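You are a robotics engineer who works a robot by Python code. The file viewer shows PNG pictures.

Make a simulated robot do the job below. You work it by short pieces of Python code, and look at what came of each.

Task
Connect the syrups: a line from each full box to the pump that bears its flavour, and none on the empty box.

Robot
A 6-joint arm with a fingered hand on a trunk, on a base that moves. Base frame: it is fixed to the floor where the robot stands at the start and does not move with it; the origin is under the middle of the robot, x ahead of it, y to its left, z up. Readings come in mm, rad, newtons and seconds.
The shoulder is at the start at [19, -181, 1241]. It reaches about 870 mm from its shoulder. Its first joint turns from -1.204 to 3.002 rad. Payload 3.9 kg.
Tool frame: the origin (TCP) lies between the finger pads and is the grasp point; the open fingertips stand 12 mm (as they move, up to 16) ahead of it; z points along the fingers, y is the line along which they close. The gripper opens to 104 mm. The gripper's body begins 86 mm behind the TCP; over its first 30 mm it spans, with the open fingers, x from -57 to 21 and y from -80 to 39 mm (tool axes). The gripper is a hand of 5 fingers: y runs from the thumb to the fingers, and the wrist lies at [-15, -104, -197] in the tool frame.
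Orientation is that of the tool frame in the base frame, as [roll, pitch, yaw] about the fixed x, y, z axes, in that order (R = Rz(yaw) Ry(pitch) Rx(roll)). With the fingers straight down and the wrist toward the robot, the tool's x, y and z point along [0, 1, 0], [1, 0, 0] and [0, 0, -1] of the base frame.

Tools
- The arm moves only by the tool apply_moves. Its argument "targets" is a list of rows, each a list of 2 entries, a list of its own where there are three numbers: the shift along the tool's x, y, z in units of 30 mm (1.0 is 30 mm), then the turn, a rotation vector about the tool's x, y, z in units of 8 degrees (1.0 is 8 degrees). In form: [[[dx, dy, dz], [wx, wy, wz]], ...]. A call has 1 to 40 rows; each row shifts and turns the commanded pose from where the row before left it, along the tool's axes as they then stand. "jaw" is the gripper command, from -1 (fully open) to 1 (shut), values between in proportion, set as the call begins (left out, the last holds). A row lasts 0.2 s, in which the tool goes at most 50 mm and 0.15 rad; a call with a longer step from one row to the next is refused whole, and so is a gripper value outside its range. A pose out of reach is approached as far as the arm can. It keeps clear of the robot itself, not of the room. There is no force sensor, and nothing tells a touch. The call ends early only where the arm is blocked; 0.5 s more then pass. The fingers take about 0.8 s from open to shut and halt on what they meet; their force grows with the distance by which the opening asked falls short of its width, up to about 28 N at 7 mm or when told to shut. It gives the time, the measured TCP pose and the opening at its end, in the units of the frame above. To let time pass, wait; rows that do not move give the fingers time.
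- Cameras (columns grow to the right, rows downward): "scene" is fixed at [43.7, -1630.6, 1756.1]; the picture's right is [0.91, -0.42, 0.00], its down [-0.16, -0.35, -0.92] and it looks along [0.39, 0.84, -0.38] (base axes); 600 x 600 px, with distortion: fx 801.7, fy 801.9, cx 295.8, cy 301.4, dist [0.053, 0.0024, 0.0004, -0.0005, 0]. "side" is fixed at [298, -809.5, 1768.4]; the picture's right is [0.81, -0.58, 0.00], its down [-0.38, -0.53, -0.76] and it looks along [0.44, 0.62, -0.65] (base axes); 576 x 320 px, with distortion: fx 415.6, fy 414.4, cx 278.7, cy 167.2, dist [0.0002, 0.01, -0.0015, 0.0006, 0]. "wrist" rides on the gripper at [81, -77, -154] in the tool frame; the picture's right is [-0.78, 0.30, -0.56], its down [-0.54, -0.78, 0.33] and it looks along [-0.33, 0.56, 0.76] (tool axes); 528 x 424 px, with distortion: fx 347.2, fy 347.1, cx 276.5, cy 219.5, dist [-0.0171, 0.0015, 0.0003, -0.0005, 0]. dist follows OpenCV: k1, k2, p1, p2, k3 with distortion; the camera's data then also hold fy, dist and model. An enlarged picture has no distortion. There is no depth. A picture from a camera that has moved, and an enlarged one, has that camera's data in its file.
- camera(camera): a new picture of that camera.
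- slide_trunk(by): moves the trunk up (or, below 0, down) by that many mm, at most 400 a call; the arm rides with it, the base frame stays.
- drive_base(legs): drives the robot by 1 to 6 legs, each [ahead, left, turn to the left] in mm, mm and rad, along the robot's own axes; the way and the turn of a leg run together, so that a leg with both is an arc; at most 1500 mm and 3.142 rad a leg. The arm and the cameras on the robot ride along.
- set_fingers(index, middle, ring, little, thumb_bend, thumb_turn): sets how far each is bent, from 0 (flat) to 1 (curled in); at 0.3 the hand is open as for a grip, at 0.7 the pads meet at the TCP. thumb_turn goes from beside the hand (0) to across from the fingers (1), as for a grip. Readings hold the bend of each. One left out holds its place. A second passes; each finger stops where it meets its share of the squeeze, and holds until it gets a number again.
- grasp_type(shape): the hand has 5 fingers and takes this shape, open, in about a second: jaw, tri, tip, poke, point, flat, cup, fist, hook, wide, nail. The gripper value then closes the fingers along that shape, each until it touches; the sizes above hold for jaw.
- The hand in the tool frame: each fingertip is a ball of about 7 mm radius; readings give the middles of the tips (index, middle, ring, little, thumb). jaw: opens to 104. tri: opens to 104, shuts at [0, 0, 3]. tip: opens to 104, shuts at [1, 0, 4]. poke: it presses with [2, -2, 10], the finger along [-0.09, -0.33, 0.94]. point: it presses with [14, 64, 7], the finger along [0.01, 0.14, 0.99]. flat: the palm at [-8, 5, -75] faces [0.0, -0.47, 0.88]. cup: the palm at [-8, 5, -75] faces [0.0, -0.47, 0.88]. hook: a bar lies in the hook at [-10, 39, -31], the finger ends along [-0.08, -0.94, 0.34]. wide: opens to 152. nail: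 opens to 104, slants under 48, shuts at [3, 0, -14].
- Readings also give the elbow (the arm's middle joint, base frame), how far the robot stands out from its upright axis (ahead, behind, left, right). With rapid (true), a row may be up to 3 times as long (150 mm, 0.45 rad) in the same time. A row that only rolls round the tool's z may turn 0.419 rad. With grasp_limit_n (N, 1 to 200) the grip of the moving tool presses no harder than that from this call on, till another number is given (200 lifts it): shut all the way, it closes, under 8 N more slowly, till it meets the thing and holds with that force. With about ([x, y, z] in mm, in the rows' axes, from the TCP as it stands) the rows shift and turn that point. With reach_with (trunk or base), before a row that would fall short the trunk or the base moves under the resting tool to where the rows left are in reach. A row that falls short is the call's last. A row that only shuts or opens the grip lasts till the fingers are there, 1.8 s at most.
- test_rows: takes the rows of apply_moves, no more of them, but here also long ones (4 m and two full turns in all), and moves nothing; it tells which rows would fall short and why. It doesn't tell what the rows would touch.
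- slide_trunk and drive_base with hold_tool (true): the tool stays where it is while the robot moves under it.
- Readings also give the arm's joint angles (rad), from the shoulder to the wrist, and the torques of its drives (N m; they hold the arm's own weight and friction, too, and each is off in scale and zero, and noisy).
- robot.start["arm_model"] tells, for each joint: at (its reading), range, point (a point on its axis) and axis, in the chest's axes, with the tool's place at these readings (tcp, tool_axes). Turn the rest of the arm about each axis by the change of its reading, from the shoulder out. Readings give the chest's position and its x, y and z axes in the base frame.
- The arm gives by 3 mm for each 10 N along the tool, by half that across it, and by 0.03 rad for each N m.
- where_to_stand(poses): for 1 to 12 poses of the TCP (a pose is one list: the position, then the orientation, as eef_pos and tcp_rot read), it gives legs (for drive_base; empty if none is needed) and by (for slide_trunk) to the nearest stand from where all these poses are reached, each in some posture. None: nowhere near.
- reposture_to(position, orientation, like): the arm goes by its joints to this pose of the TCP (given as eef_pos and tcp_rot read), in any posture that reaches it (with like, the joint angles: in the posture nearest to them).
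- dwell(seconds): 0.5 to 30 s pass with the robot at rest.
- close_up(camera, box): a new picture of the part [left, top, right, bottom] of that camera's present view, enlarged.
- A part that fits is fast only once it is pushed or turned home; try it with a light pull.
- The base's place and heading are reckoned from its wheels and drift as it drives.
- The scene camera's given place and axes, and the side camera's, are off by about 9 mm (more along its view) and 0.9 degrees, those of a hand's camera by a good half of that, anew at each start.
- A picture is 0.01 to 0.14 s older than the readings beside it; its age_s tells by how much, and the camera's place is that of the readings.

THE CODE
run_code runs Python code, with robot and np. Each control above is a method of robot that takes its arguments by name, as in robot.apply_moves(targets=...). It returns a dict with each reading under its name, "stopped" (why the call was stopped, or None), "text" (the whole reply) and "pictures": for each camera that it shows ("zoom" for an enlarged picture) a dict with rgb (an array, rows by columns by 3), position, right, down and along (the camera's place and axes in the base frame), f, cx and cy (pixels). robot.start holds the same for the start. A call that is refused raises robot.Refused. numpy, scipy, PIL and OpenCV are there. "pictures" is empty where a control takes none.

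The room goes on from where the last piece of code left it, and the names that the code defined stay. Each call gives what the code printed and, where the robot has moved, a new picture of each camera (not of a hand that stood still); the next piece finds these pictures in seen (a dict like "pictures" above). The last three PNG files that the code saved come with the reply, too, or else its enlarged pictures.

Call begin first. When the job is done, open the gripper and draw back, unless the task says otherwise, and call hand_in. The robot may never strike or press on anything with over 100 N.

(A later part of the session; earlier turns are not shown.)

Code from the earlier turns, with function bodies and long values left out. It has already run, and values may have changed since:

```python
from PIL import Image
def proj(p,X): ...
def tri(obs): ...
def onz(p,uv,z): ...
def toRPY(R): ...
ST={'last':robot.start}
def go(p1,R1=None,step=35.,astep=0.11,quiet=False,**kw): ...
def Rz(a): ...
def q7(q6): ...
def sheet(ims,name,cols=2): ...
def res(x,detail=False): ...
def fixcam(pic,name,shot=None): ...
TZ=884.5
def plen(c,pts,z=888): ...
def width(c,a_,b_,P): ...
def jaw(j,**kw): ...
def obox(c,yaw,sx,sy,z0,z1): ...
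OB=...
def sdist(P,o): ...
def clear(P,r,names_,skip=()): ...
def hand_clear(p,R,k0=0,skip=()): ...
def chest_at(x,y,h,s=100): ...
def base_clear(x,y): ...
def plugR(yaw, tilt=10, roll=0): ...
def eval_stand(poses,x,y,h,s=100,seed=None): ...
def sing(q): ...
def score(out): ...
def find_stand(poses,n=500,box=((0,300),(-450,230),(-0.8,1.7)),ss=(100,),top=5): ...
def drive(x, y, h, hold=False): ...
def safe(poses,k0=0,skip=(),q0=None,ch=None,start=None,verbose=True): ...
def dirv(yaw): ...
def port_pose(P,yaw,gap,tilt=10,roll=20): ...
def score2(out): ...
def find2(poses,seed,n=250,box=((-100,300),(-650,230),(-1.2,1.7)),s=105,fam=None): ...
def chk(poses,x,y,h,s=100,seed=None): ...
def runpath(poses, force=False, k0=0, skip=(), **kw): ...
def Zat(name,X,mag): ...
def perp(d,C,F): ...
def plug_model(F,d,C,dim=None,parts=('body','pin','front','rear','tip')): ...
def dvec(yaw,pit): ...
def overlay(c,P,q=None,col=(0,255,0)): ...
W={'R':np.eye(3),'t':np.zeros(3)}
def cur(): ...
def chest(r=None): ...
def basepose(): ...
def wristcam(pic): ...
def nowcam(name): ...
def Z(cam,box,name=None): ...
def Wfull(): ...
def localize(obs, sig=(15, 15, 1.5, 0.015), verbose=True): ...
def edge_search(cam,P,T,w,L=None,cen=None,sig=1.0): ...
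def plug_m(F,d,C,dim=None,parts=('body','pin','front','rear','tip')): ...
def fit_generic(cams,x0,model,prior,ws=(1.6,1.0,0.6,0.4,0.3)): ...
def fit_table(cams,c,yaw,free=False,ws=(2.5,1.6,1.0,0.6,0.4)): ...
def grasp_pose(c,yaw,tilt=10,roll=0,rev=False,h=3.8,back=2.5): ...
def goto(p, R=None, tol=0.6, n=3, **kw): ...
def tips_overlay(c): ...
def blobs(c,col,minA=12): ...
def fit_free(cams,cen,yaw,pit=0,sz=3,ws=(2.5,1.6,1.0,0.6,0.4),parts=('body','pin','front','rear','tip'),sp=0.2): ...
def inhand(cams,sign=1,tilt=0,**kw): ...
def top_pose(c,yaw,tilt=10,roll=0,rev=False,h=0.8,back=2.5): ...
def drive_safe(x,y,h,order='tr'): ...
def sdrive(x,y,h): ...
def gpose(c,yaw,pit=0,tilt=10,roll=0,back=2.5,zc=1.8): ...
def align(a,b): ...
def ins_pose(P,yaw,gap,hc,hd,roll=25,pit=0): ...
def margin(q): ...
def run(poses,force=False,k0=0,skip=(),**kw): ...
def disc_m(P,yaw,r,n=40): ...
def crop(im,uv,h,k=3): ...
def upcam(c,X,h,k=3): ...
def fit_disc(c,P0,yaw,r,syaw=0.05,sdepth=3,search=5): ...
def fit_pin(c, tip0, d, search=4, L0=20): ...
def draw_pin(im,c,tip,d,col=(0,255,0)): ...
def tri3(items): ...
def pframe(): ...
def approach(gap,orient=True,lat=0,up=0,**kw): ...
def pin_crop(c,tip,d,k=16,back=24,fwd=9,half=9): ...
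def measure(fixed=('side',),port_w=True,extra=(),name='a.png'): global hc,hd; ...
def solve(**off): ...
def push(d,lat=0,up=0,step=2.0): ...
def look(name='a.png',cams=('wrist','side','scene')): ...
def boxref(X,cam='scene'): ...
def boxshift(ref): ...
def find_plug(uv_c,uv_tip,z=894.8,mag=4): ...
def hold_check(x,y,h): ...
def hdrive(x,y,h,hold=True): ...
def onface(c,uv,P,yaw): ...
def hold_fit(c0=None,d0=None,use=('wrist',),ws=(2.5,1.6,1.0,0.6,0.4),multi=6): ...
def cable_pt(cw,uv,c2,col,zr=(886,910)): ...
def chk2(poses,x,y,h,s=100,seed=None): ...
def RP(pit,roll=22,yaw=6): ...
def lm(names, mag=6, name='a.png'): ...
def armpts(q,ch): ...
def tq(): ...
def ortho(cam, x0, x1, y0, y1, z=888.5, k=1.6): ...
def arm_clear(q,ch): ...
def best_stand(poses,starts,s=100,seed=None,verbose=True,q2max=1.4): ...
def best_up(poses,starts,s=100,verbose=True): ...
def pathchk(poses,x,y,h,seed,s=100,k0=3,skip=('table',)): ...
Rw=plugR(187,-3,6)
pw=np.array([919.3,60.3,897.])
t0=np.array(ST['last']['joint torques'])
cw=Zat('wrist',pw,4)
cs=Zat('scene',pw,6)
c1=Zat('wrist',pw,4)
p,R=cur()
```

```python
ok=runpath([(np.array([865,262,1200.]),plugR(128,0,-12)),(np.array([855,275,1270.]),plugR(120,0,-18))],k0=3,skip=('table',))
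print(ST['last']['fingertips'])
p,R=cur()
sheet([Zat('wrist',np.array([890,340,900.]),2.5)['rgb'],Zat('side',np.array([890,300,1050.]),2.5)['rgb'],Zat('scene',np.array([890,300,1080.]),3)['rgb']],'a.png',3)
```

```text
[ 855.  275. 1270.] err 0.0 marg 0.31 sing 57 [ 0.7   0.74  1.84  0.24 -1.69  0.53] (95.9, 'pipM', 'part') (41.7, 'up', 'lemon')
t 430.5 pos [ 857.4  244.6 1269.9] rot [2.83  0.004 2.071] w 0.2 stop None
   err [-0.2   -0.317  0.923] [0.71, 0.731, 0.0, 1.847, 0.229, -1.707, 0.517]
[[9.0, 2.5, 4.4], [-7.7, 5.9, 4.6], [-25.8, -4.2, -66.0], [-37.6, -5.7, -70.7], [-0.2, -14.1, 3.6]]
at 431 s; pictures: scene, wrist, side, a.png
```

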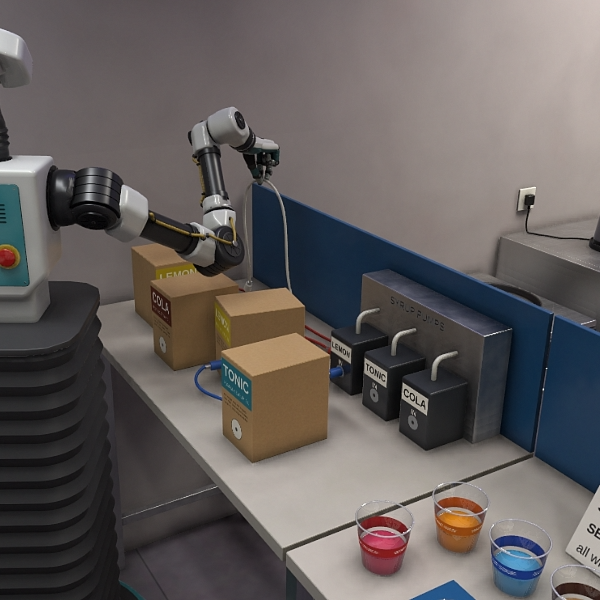

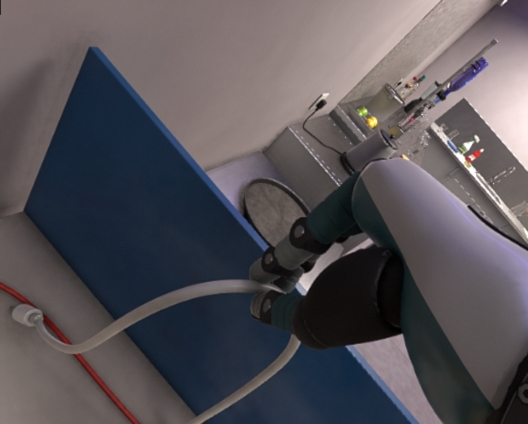

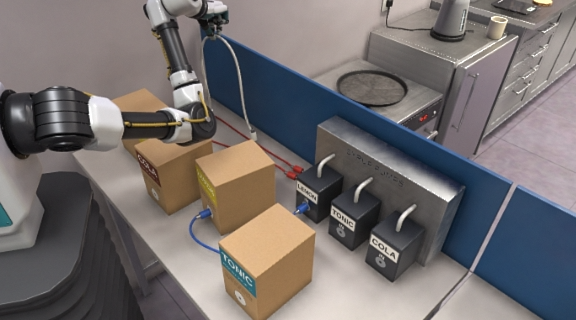

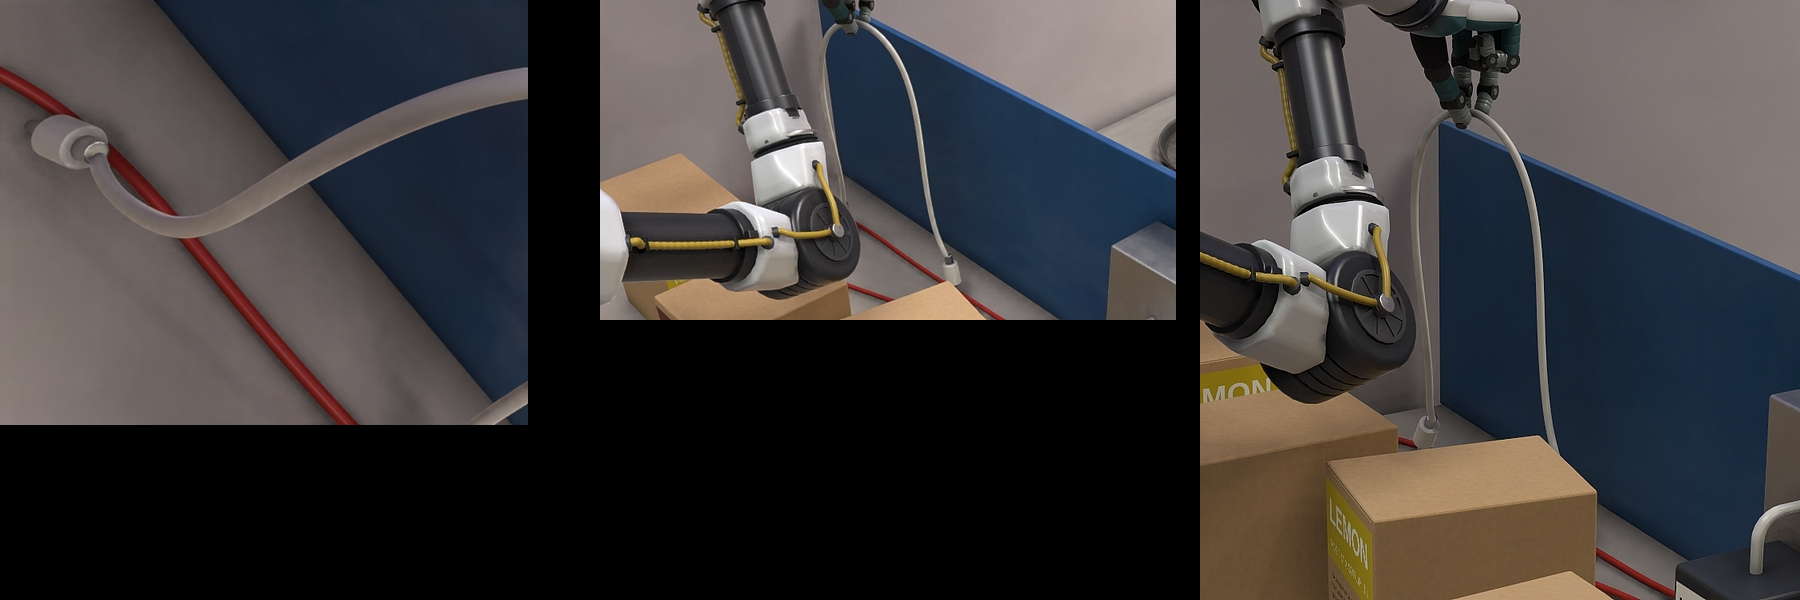

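```python
ok=runpath([(np.array([835,280,1380.]),plugR(112,0,-28)),(np.array([810,280,1500.]),plugR(110,0,-42))],k0=3,skip=('table',))
print(ST['last']['fingertips'])
cs=Z('scene',[200,330,600,600]);print(cs['rgb'].shape)
Image.fromarray(ortho(cs,440,1100,-1000,-300,z=TZ,k=1.4)).save('a.png')
```

```text
[ 810.  280. 1500.] err 0.0 marg 0.21 sing 96 [ 1.24  0.34  1.77 -0.44 -1.71  0.15] (243.5, 'cam', 'wall') (84.3, 'up', 'cola')
t 433.8 pos [ 814.   249.4 1498.5] rot [ 2.406 -0.003  1.901] w 0.2 stop None
   err [ 1.315 -1.364 -0.477] [1.246, 0.325, 0.0, 1.772, -0.452, -1.707, 0.143]
[[9.0, 2.5, 4.4], [-8.0, 5.2, 4.6], [-25.8, -4.2, -66.0], [-37.6, -5.7, -70.7], [0.3, -13.5, 3.5]]
(600, 600, 3)
at 434 s; pictures: scene, wrist, side, a.png
```

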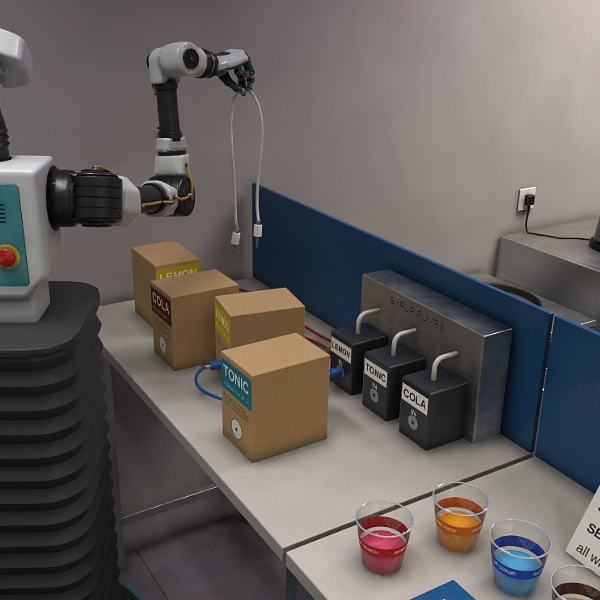

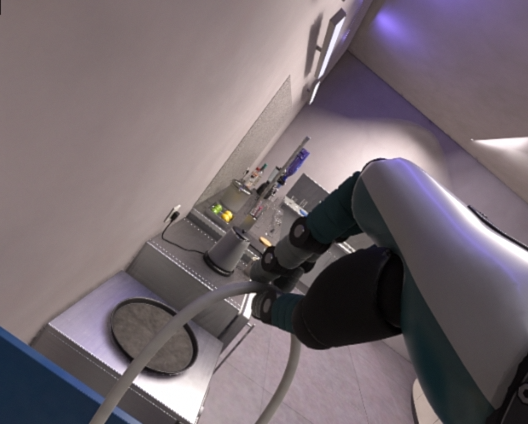

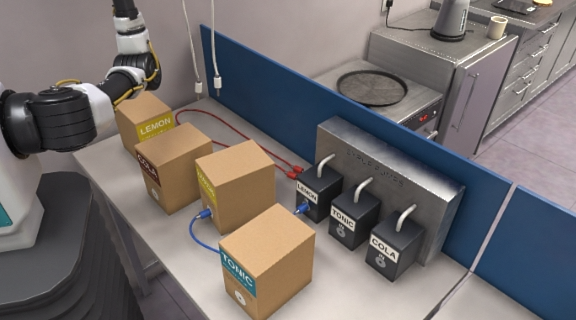

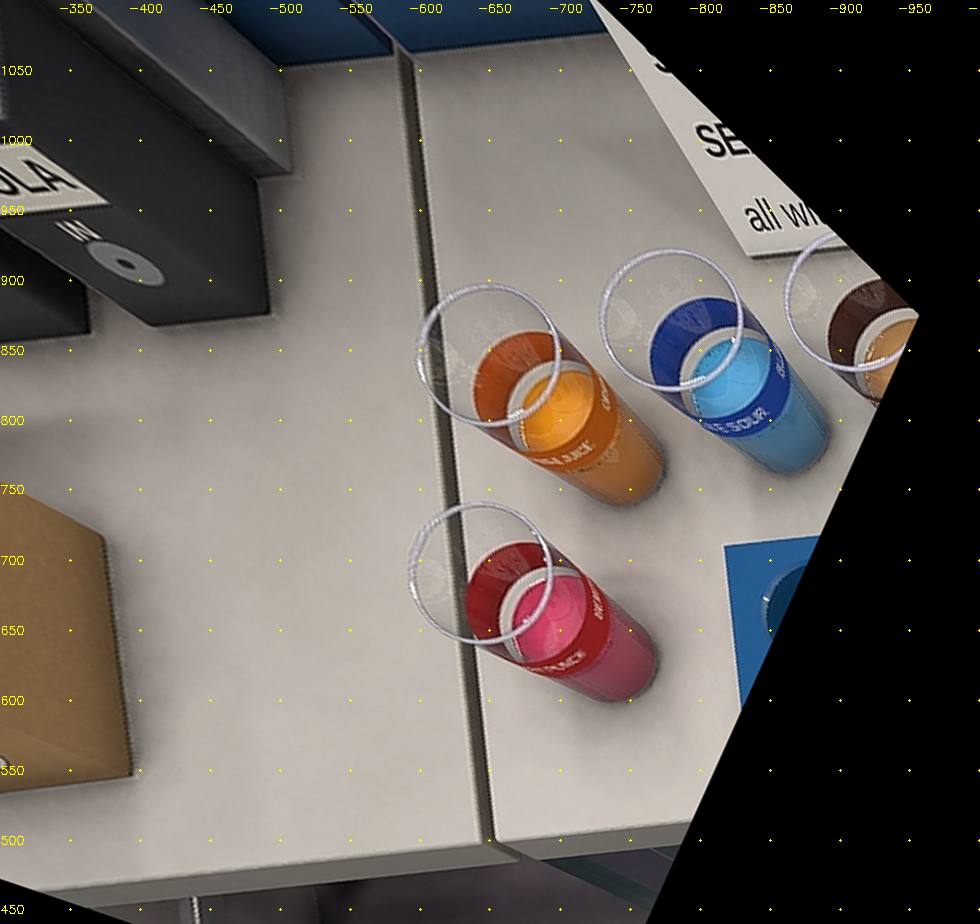

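```python
print(OB['table'],OB['pC'],OB['panel'])
OB['cups']=obox([740,-890],6,330,400,TZ,TZ+95) if False else None
del OB['cups']
robot.dwell(seconds=1.0)
def two(X,mag=6):
    return Zat('scene',X,mag),Zat('side',X,mag)
p,R=cur();c1,c2=two(p+[0,0,-360],5);sheet([c1['rgb'],c2['rgb']],'a.png',2)
```

```text
{'c': array([ 775. , -600. ,  869.5]), 'R': array([[ 0.995, -0.105,  0.   ],
       [ 0.105,  0.995,  0.   ],
       [ 0.   ,  0.   ,  1.   ]]), 'h': array([ 283., 1165.,   15.])} {'c': array([ 919.69 , -445.479,  947.75 ]), 'R': array([[ 0.995, -0.105,  0.   ],
       [ 0.105,  0.995,  0.   ],
       [ 0.   ,  0.   ,  1.   ]]), 'h': array([50.  , 45.  , 63.25])} {'c': array([ 995.781, -305.819, 1003.25 ]), 'R': array([[ 0.995, -0.105,  0.   ],
       [ 0.105,  0.995,  0.   ],
       [ 0.   ,  0.   ,  1.   ]]), 'h': array([ 40.  , 200.  , 118.75])}
at 438 s; pictures: scene, wrist, side, a.png
```

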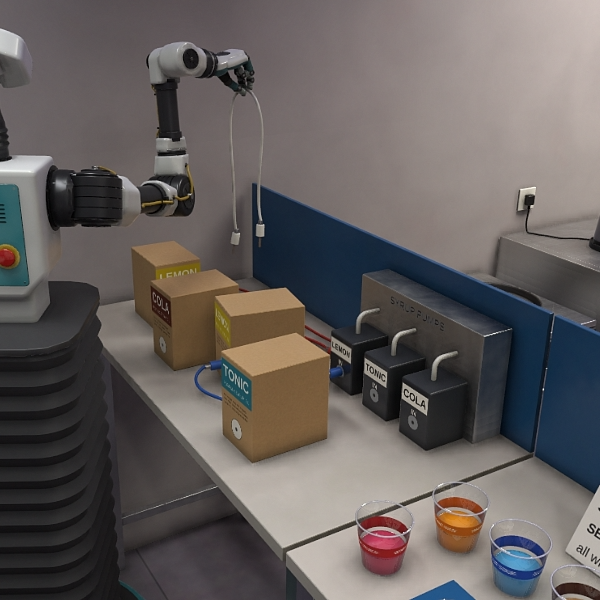

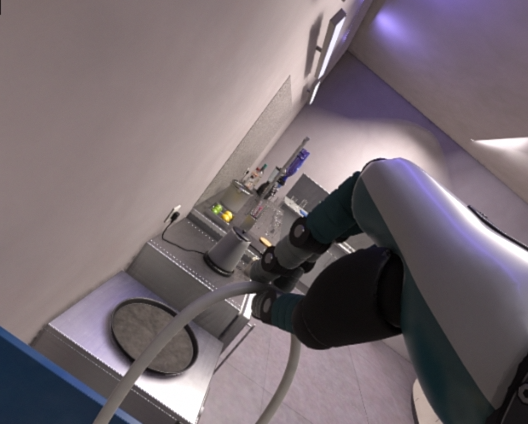

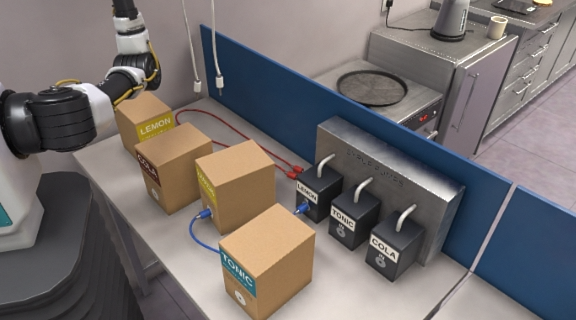

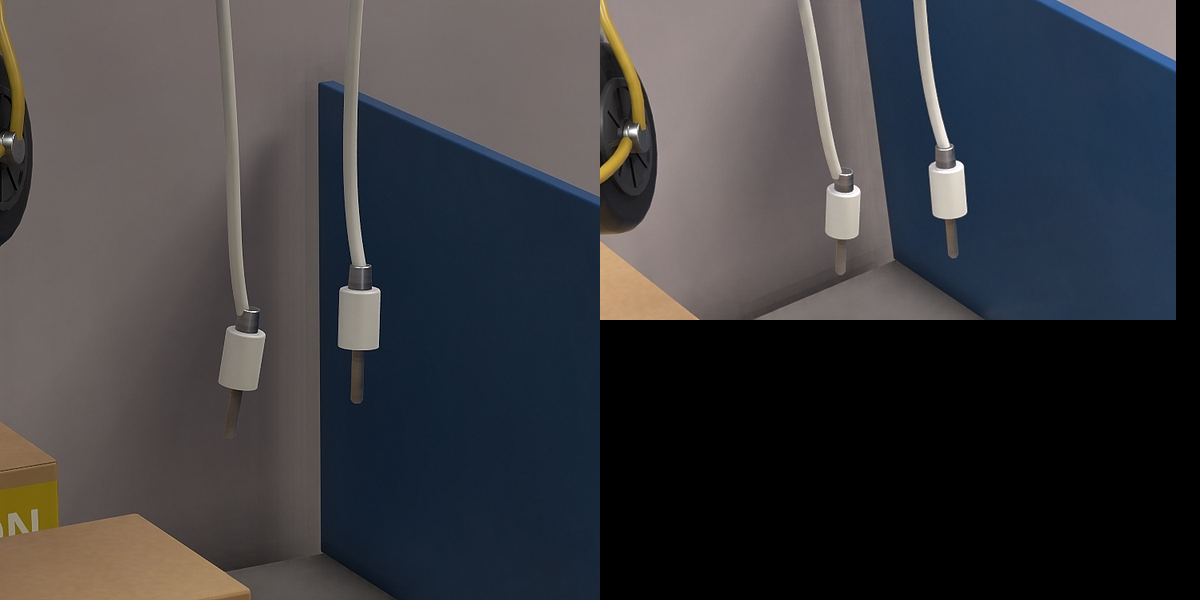

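```python
p,R=cur()
for a,b in [((231,438),(240,274)),((357,404),(353,258))]:
    X,e=tri([(c1,a),(c2,b)]);print(X.round(),(X-p).round(),e.round(1))
OB['cups']=obox([745,-900],0,330,410,TZ,TZ+95)
lay=[(np.array([830,-560,1530.]),plugR(96,0,-45)),(np.array([835,-562,1310.]),plugR(96,0,-25)),(np.array([720,-562,1200.]),plugR(96,0,-15)),(np.array([600,-562,1050.]),plugR(96,0,-10)),(np.array([500,-562,915.]),plugR(96,0,0))]
b=best_stand(lay,[(30,-330,0.2),(60,-450,0.5),(60,-250,0)],seed=q7([1.2,0.3,1.5,-0.3,-1.5,0.1]))
```

```text
[ 775.  292. 1063.] [ -36.   13. -436.] [1.2 1.2]
[ 812.  203. 1104.] [   1.  -75. -395.] [0.3 0.3]
  score 1.30 stand (30,-330,0.20) [[1.3, 60.0, -433.3, 0.3], [1.3, 60.0, -250.0, 0.0]]
       [ 1.59  0.25  0.9   0.18 -1.07 -0.11] (299.3, 'up', 'tonic') 77
       [ 1.28  0.27  0.97  0.2  -1.18 -0.09] (225.5, 'up', 'tonic') 83
       [ 0.82  0.35  1.6   0.28 -1.51  0.07] (192.2, 'el', 'tonic') 123
       [ 0.24  0.45  2.    0.31 -1.39  0.26] (182.0, 'fore', 'tonic') 94
       [-0.11  0.38  2.03  0.23 -1.26  0.27] (177.4, 'fore', 'tonic') 99
at 438 s; pictures: none, as the robot has not moved
```

```python
ok=runpath([(np.array([800,250,1548.]),plugR(120,0,-48))],k0=3)
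b=basepose();print(b)
if ok and drive_safe(40,-330,0.25):
    drive(40,-330,b[2])
    print(cur()[0],ST['last']['fingertips'])
```

```text
[ 800.  250. 1548.] err 0.0 marg 0.25 sing 89 [ 1.3   0.49  1.9  -0.13 -1.76  0.12] (265.8, 'cam', 'wall') (142.5, 'up', 'cola')
t 442.7 pos [ 802.   221.8 1546.4] rot [2.306 0.001 2.077] w 0.2 stop None
   err [-0.145  0.807 -0.577] [1.307, 0.464, 0.0, 1.901, -0.154, -1.766, 0.099]
[179.908  16.28    1.134]
drive check [(306.8, 'cam', 'wall'), (160.4, 'up', 'cola')] 69
t 445.3 pos [ 658.4 -120.3 1545.2] rot [2.307 0.002 2.072] w 0.2 stop None
  base [  42.013 -329.074    1.133]
[ 662.95   -94.027 1546.223] [[9.0, 2.5, 4.4], [-8.0, 5.2, 4.6], [-25.8, -4.2, -66.0], [-37.6, -5.7, -70.7], [0.3, -13.5, 3.5]]
at 445 s; pictures: scene, wrist, side
```

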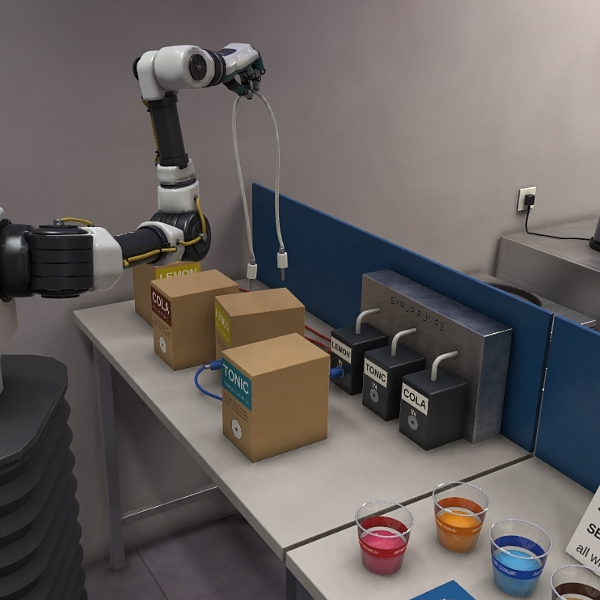

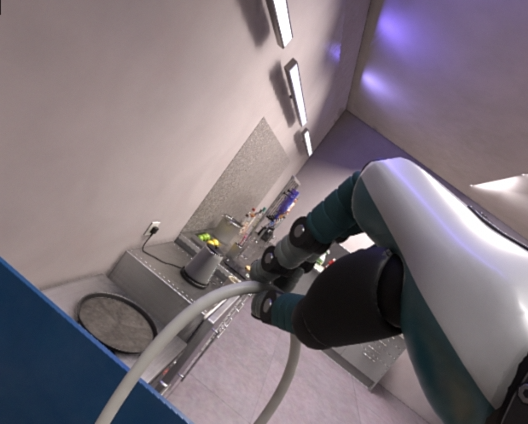

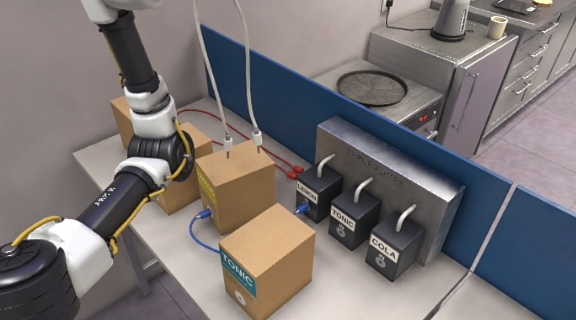

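```python
b=basepose()
drive(b[0],b[1],0.47)
print(cur()[0],toRPY(cur()[1]),ST['last']['fingertips'])
ok=runpath([(np.array([760,-550,1545.]),plugR(96,0,-48))],k0=3)
if ok: hdrive(40,-335,0.27)
robot.dwell(seconds=4.0)
p,R=cur();c1,c2=two(p+[0,0,-380],3);sheet([c1['rgb'],c2['rgb']],'a.png',2)
```

```text
t 450.6 pos [ 662.7 -541.9 1546.4] rot [ 2.305 -0.001  1.431] w 0.2 stop None
  base [  39.379 -327.325    0.492]
[ 675.466 -515.463 1547.423] [ 2.305 -0.001  1.45 ] [[9.0, 2.5, 4.4], [-8.0, 5.2, 4.6], [-25.8, -4.2, -66.0], [-37.6, -5.7, -70.7], [0.3, -13.5, 3.5]]
[ 760. -550. 1545.] err 0.0 marg 0.28 sing 83 [ 1.27  0.75  1.65  0.35 -1.45  0.14] (471.1, 'thumb', 'tonic') (195.9, 'up', 'tonic')
t 452.5 pos [ 747.7 -577.9 1543.4] rot [ 2.3   -0.003  1.654] w 0.2 stop None
   err [ 1.152  0.201 -0.577] [1.281, 0.728, 0.0, 1.653, 0.328, -1.461, 0.136]
hold check err 0.0 marg 0.56 sing 84 base 245 (234.8, 'up', 'tonic') [ 1.38  0.36  1.48  0.19 -1.37  0.02]
  base [  38.35 -336.25    0.28] tool [ 763.8 -545.  1544.2] None
at 459 s; pictures: scene, wrist, side, a.png
```

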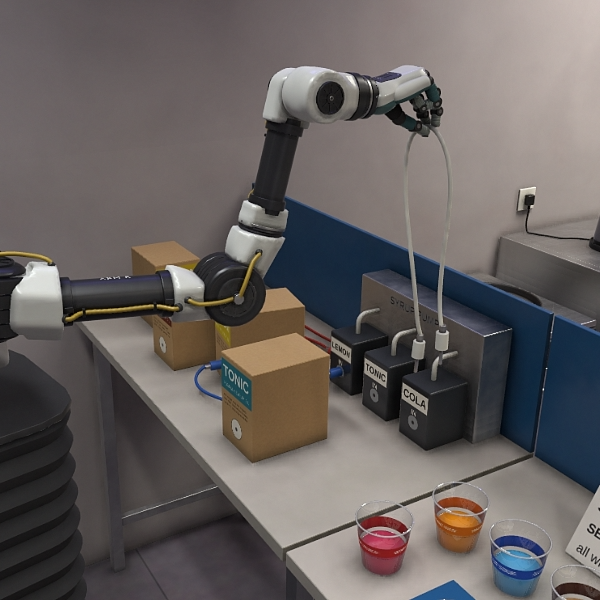

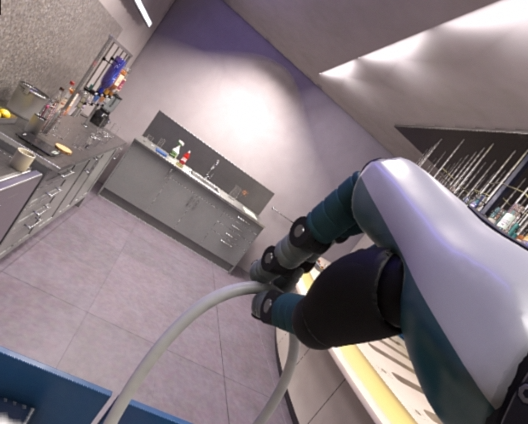

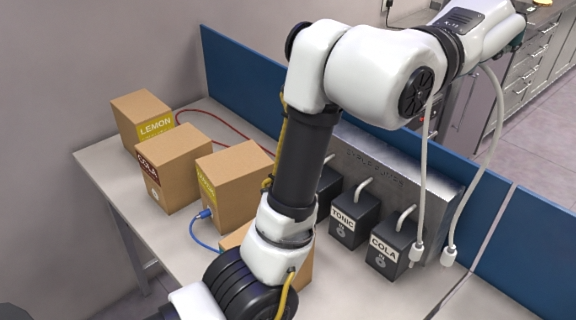

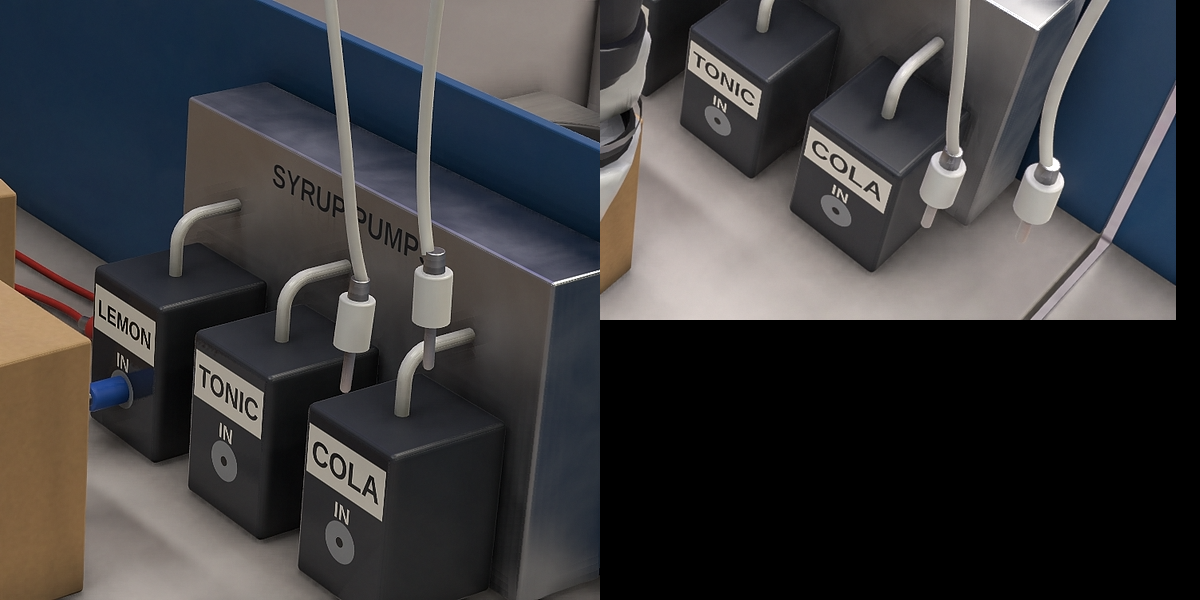

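```python
p,R=cur()
for a,b in [((345,392),(326,227)),((428,370),(421,243))]:
    X,e=tri([(c1,a),(c2,b)]);print(X.round(),(X-p).round(),e.round(1))
c=Zat('scene',p,6);sheet([tips_overlay(c)],'a.png',1)
```

```text
[ 779. -574. 1115.] [  16.  -29. -429.] [0.2 0.2]
[ 794. -627. 1149.] [  31.  -82. -395.] [2.3 2.3]
at 462 s; pictures: a.png
```

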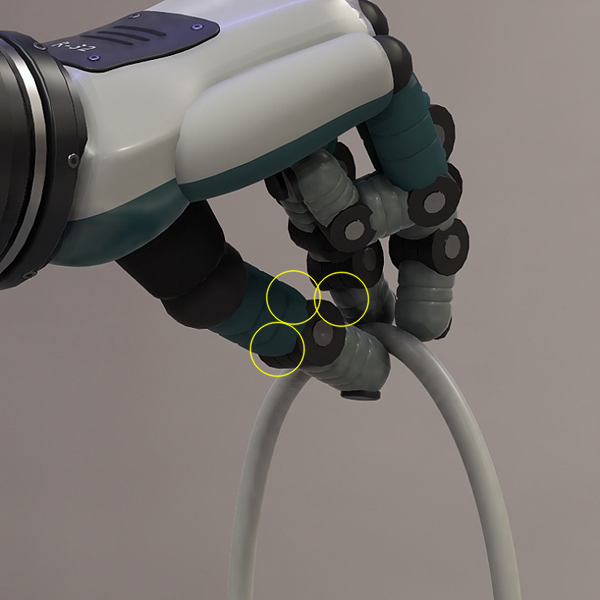

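```python
p,R=cur()
ok=runpath([(p+[40,35,-90],plugR(96,0,-38)),(p+[65,38,-195],plugR(96,0,-28))],k0=3)
robot.dwell(seconds=3.0)
p,R=cur();c1,c2=two(np.array([850,-565,950.]),4);sheet([c1['rgb'],c2['rgb']],'a.png',2)
```

```text
[ 829. -507. 1349.] err 0.0 marg 0.52 sing 110 [ 1.21  0.27  1.23  0.12 -1.31  0.02] (281.8, 'pipM', 'part') (187.9, 'up', 'tonic')
t 467.7 pos [ 813.8 -535.8 1347.4] rot [ 2.646 -0.002  1.658] w 0.2 stop None
   err [-2.341  0.629 -0.8  ] [1.208, 0.258, 0.0, 1.244, 0.106, -1.314, 0.024]
at 471 s; pictures: scene, wrist, side, a.png
```

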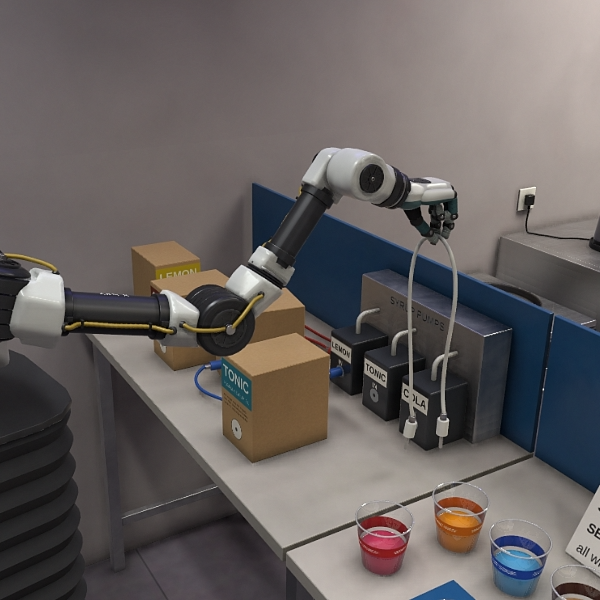

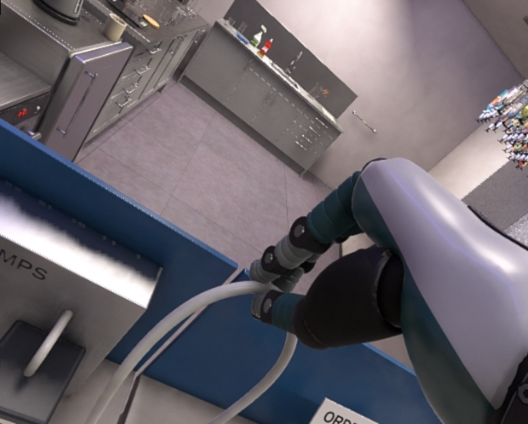

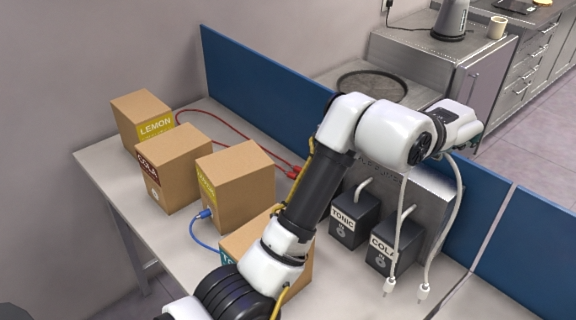

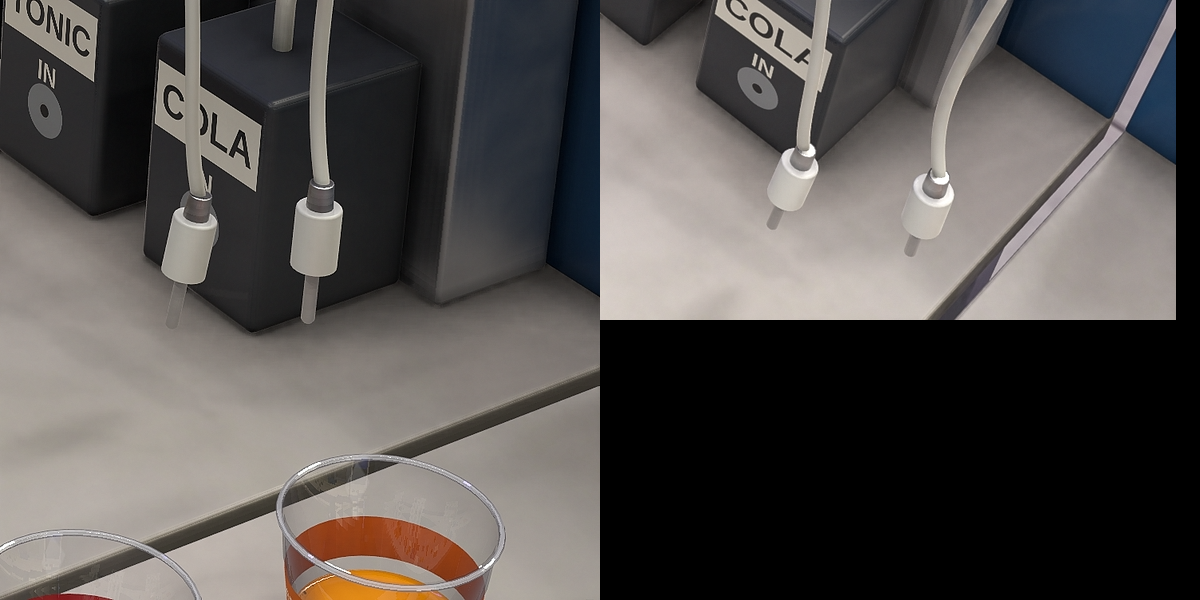

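```python
p,R=cur()
for a,b in [((172,329),(172,229)),((307,324),(310,256))]:
    X,e=tri([(c1,a),(c2,b)]);print(X.round(),(X-p).round(),e.round(1))
ca,cb=two(p+[0,-25,0],6);sheet([tips_overlay(ca),tips_overlay(cb)],'a.png',2)
cf=Wfull();print([(k,proj(cf,X)[0].round()) for k,X in [('panelTR',OB['panel']['c']+OB['panel']['R']@(OB['panel']['h']*[-1,-1,1])),('panelTRb',OB['panel']['c']+OB['panel']['R']@(OB['panel']['h']*[1,-1,1]))]])
```

```text
[ 809. -522.  920.] [ -17.  -16. -428.] [0.2 0.2]
[ 836. -590.  956.] [  10.  -84. -393.] [0.3 0.3]
[('panelTR', array([167., 315.])), ('panelTRb', array([182., 272.]))]
at 474 s; pictures: a.png
```

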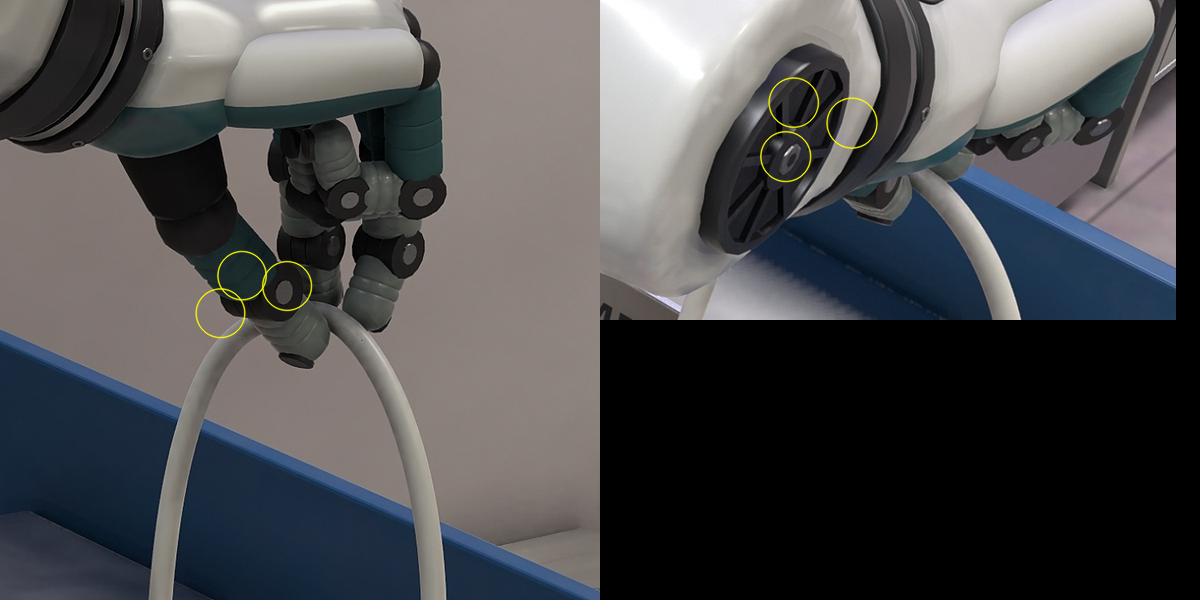

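```python
p,R=cur();T=np.array(ST['last']['fingertips'])
Xt,e1=tri([(ca,(303,341)),(cb,(278,197))]);Xm,e2=tri([(ca,(365,307)),(cb,(350,163))])
d=((Xt-(p+R@T[4]))+(Xm-(p+R@T[1])))/2;print(Xt-(p+R@T[4]),Xm-(p+R@T[1]),e1,e2)
def Wshift(d,yaw=0):
    p0=cur()[0];Rr=Rz(yaw);t=p0+d-Rr@p0;W['R']=Rr@W['R'];W['t']=Rr@W['t']+t
d[2]=0;Wshift(d,-1.8);print(cur()[0],basepose())
p,R=cur()
ok=runpath([(p+[32,-6,-22],plugR(96,0,-28))],k0=3)
robot.dwell(seconds=1.5)
p,R=cur();print(p)
ok=runpath([(p+[-10,0,-18],plugR(96,0,-28)),(p+[-45,0,-45],plugR(96,0,-26)),(p+[-95,0,-80],plugR(96,0,-24)),(p+[-150,0,-125],plugR(96,0,-20))],k0=3)
c1,c2=two(np.array([820,-565,950.]),3);sheet([c1['rgb'],c2['rgb']],'a.png',2)
```

```text
[ 11.284 -24.702  -3.183] [  7.283 -27.787   0.35 ] [0.813 0.813] [0.428 0.428]
[ 835.702 -532.663 1348.423] [  53.37  -337.821    0.247]
[ 868. -539. 1326.] err 0.0 marg 0.53 sing 92 [ 1.25  0.28  1.05  0.17 -1.17 -0.04] (241.1, 'pipM', 'part') (193.0, 'up', 'tonic')
t 478.5 pos [ 846.7 -543.2 1326.6] rot [2.659 0.002 1.683] w 0.2 stop None
   err [ 0.809 -1.792  1.2  ] [1.262, 0.269, 0.0, 1.045, 0.148, -1.183, -0.035]
[ 868.512 -540.455 1327.623]
[ 719. -540. 1203.] err 0.0 marg 0.51 sing 106 [ 0.65  0.4   1.85  0.26 -1.5   0.19] (204.1, 'thumb', 'tonic') (174.6, 'el', 'tonic')
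t 482.1 pos [ 697.  -544.9 1201.9] rot [2.786 0.    1.694] w 0.2 stop None
   err [0.29  0.085 0.3  ] [0.665, 0.38, 0.0, 1.848, 0.244, -1.506, 0.18]
at 482 s; pictures: scene, wrist, side, a.png
```

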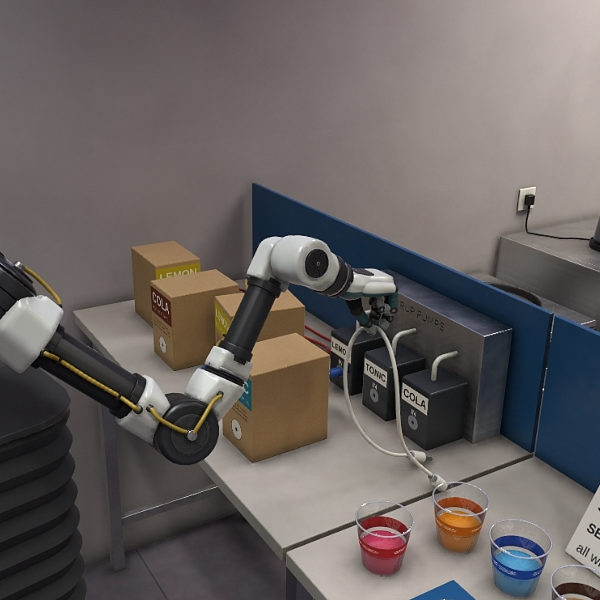

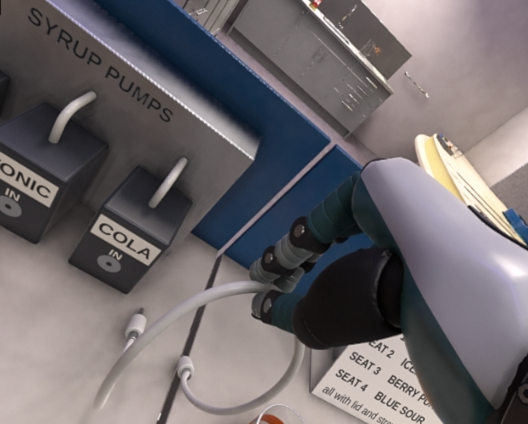

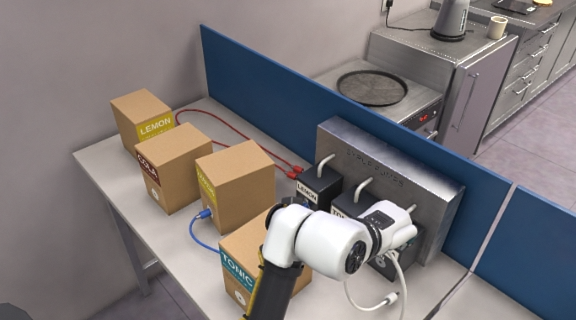

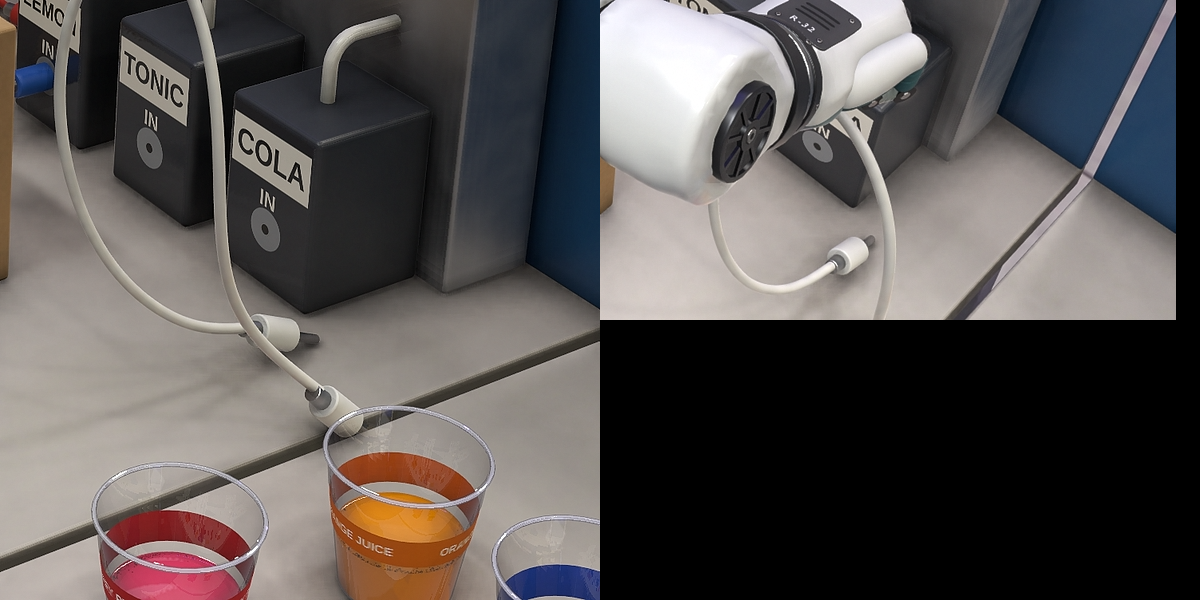

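```python
X=np.array([838,-620,890.])
sheet([Zat('wrist',X,6)['rgb'],Zat('scene',X,6)['rgb']],'a.png',2)
```

```text
at 483 s; pictures: a.png
```

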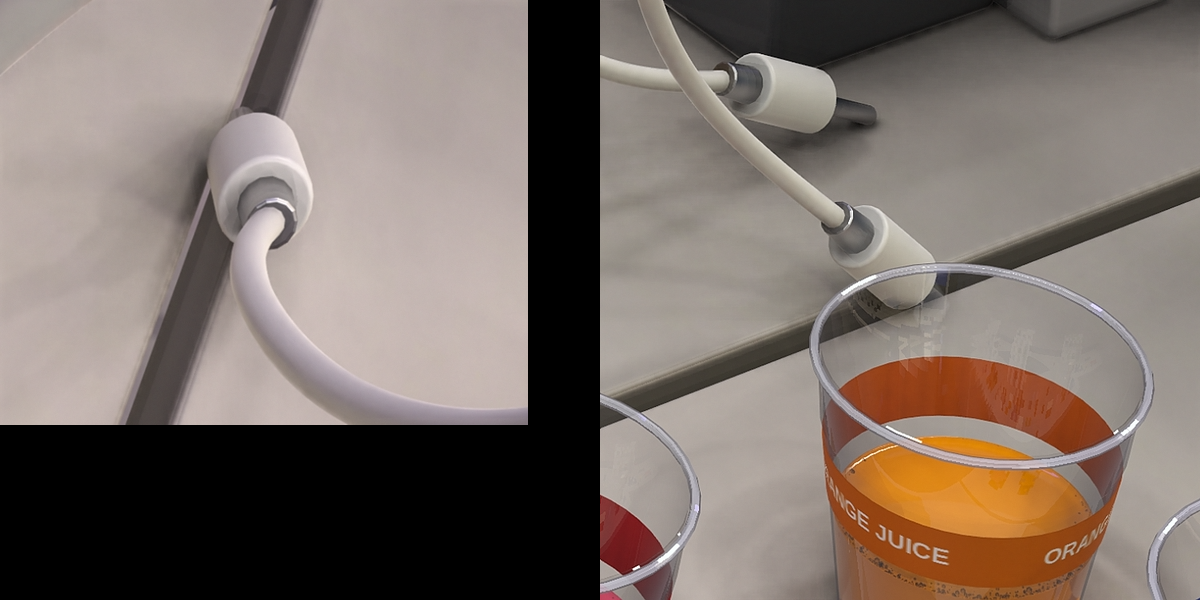

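```python
ok=runpath([(np.array([775,-542,1250.]),plugR(96,0,-24)),(np.array([830,-542,1290.]),plugR(96,0,-27)),(np.array([850,-540,1308.]),plugR(96,0,-28))],k0=3,) 
ca,cb=two(np.array([840,-575,930.]),4)
ok=runpath([(np.array([858,-512,1308.]),plugR(104,0,-28))],k0=3)
robot.dwell(seconds=2.0)
c1,c2=two(np.array([840,-575,930.]),4);sheet([c1['rgb'],c2['rgb'],ca['rgb']],'a.png',3)
```

```text
[ 850. -540. 1308.] err 0.0 marg 0.54 sing 106 [ 1.16  0.29  1.19  0.18 -1.21 -0.01] (234.5, 'pipI', 'panel') (181.5, 'up', 'tonic')
t 484.2 pos [ 829.8 -541.8 1305.7] rot [ 2.663 -0.003  1.681] w 0.2 stop None
   err [ 1.629  1.146 -1.277] [1.159, 0.281, 0.0, 1.19, 0.159, -1.23, -0.002]
[ 858. -512. 1308.] err 0.0 marg 0.54 sing 98 [ 1.19  0.29  1.14  0.31 -1.21 -0.13] (231.8, 'pipM', 'part') (186.2, 'up', 'tonic')
t 485.0 pos [ 835.  -514.7 1308.5] rot [2.644 0.003 1.833] w 0.2 stop None
   err [-0.848  0.182  1.523] [1.185, 0.279, 0.0, 1.148, 0.302, -1.206, -0.129]
at 487 s; pictures: scene, wrist, side, a.png
```

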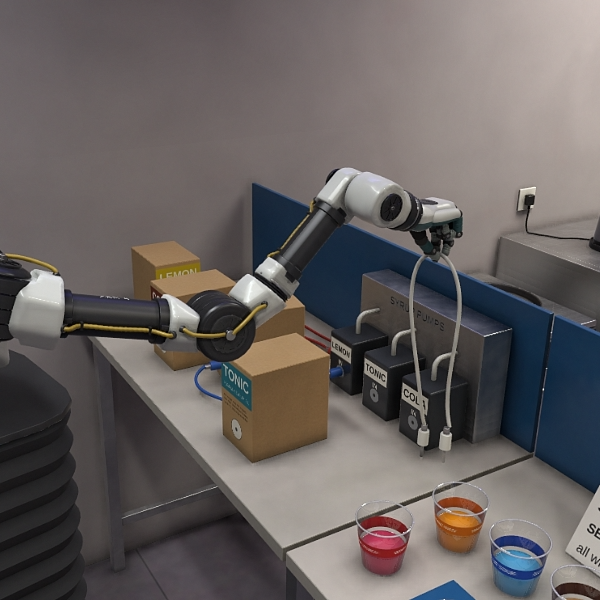

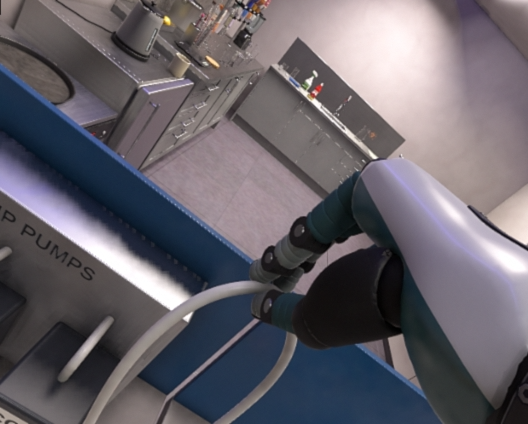

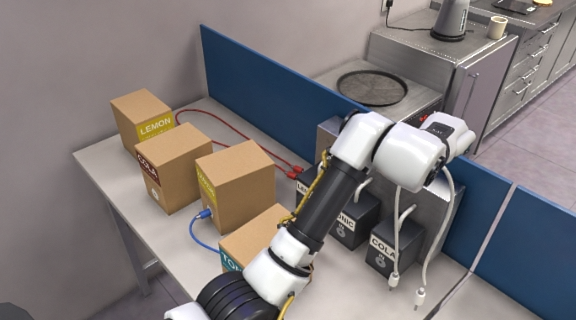

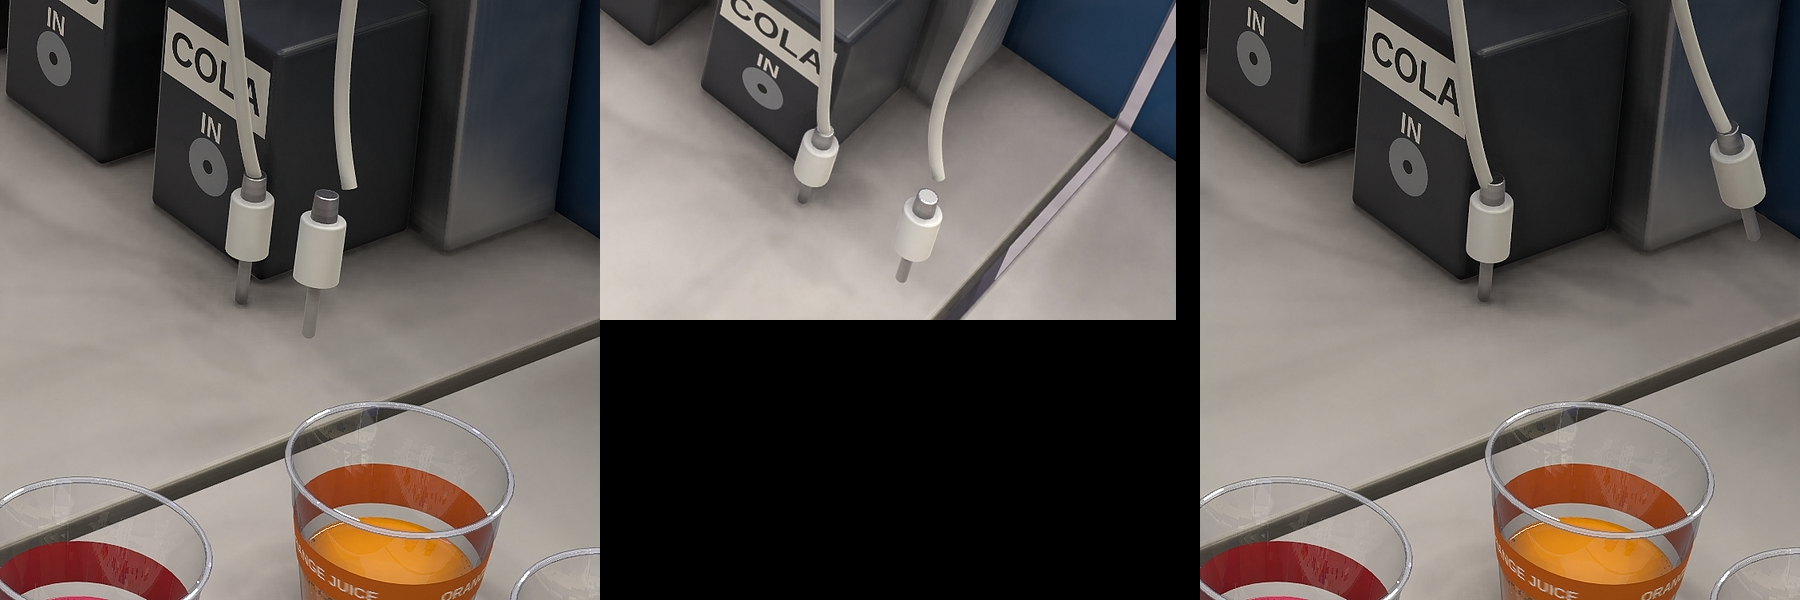

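```python
robot.dwell(seconds=10.0)
ims=[]
for k in range(3):
    c1,c2=two(np.array([840,-575,930.]),4);ims+= [c1['rgb'][150:400],c2['rgb'][70:320]]
    robot.dwell(seconds=0.5)
sheet(ims,'a.png',2)
```

```text
at 502 s; pictures: scene, wrist, side, a.png
```

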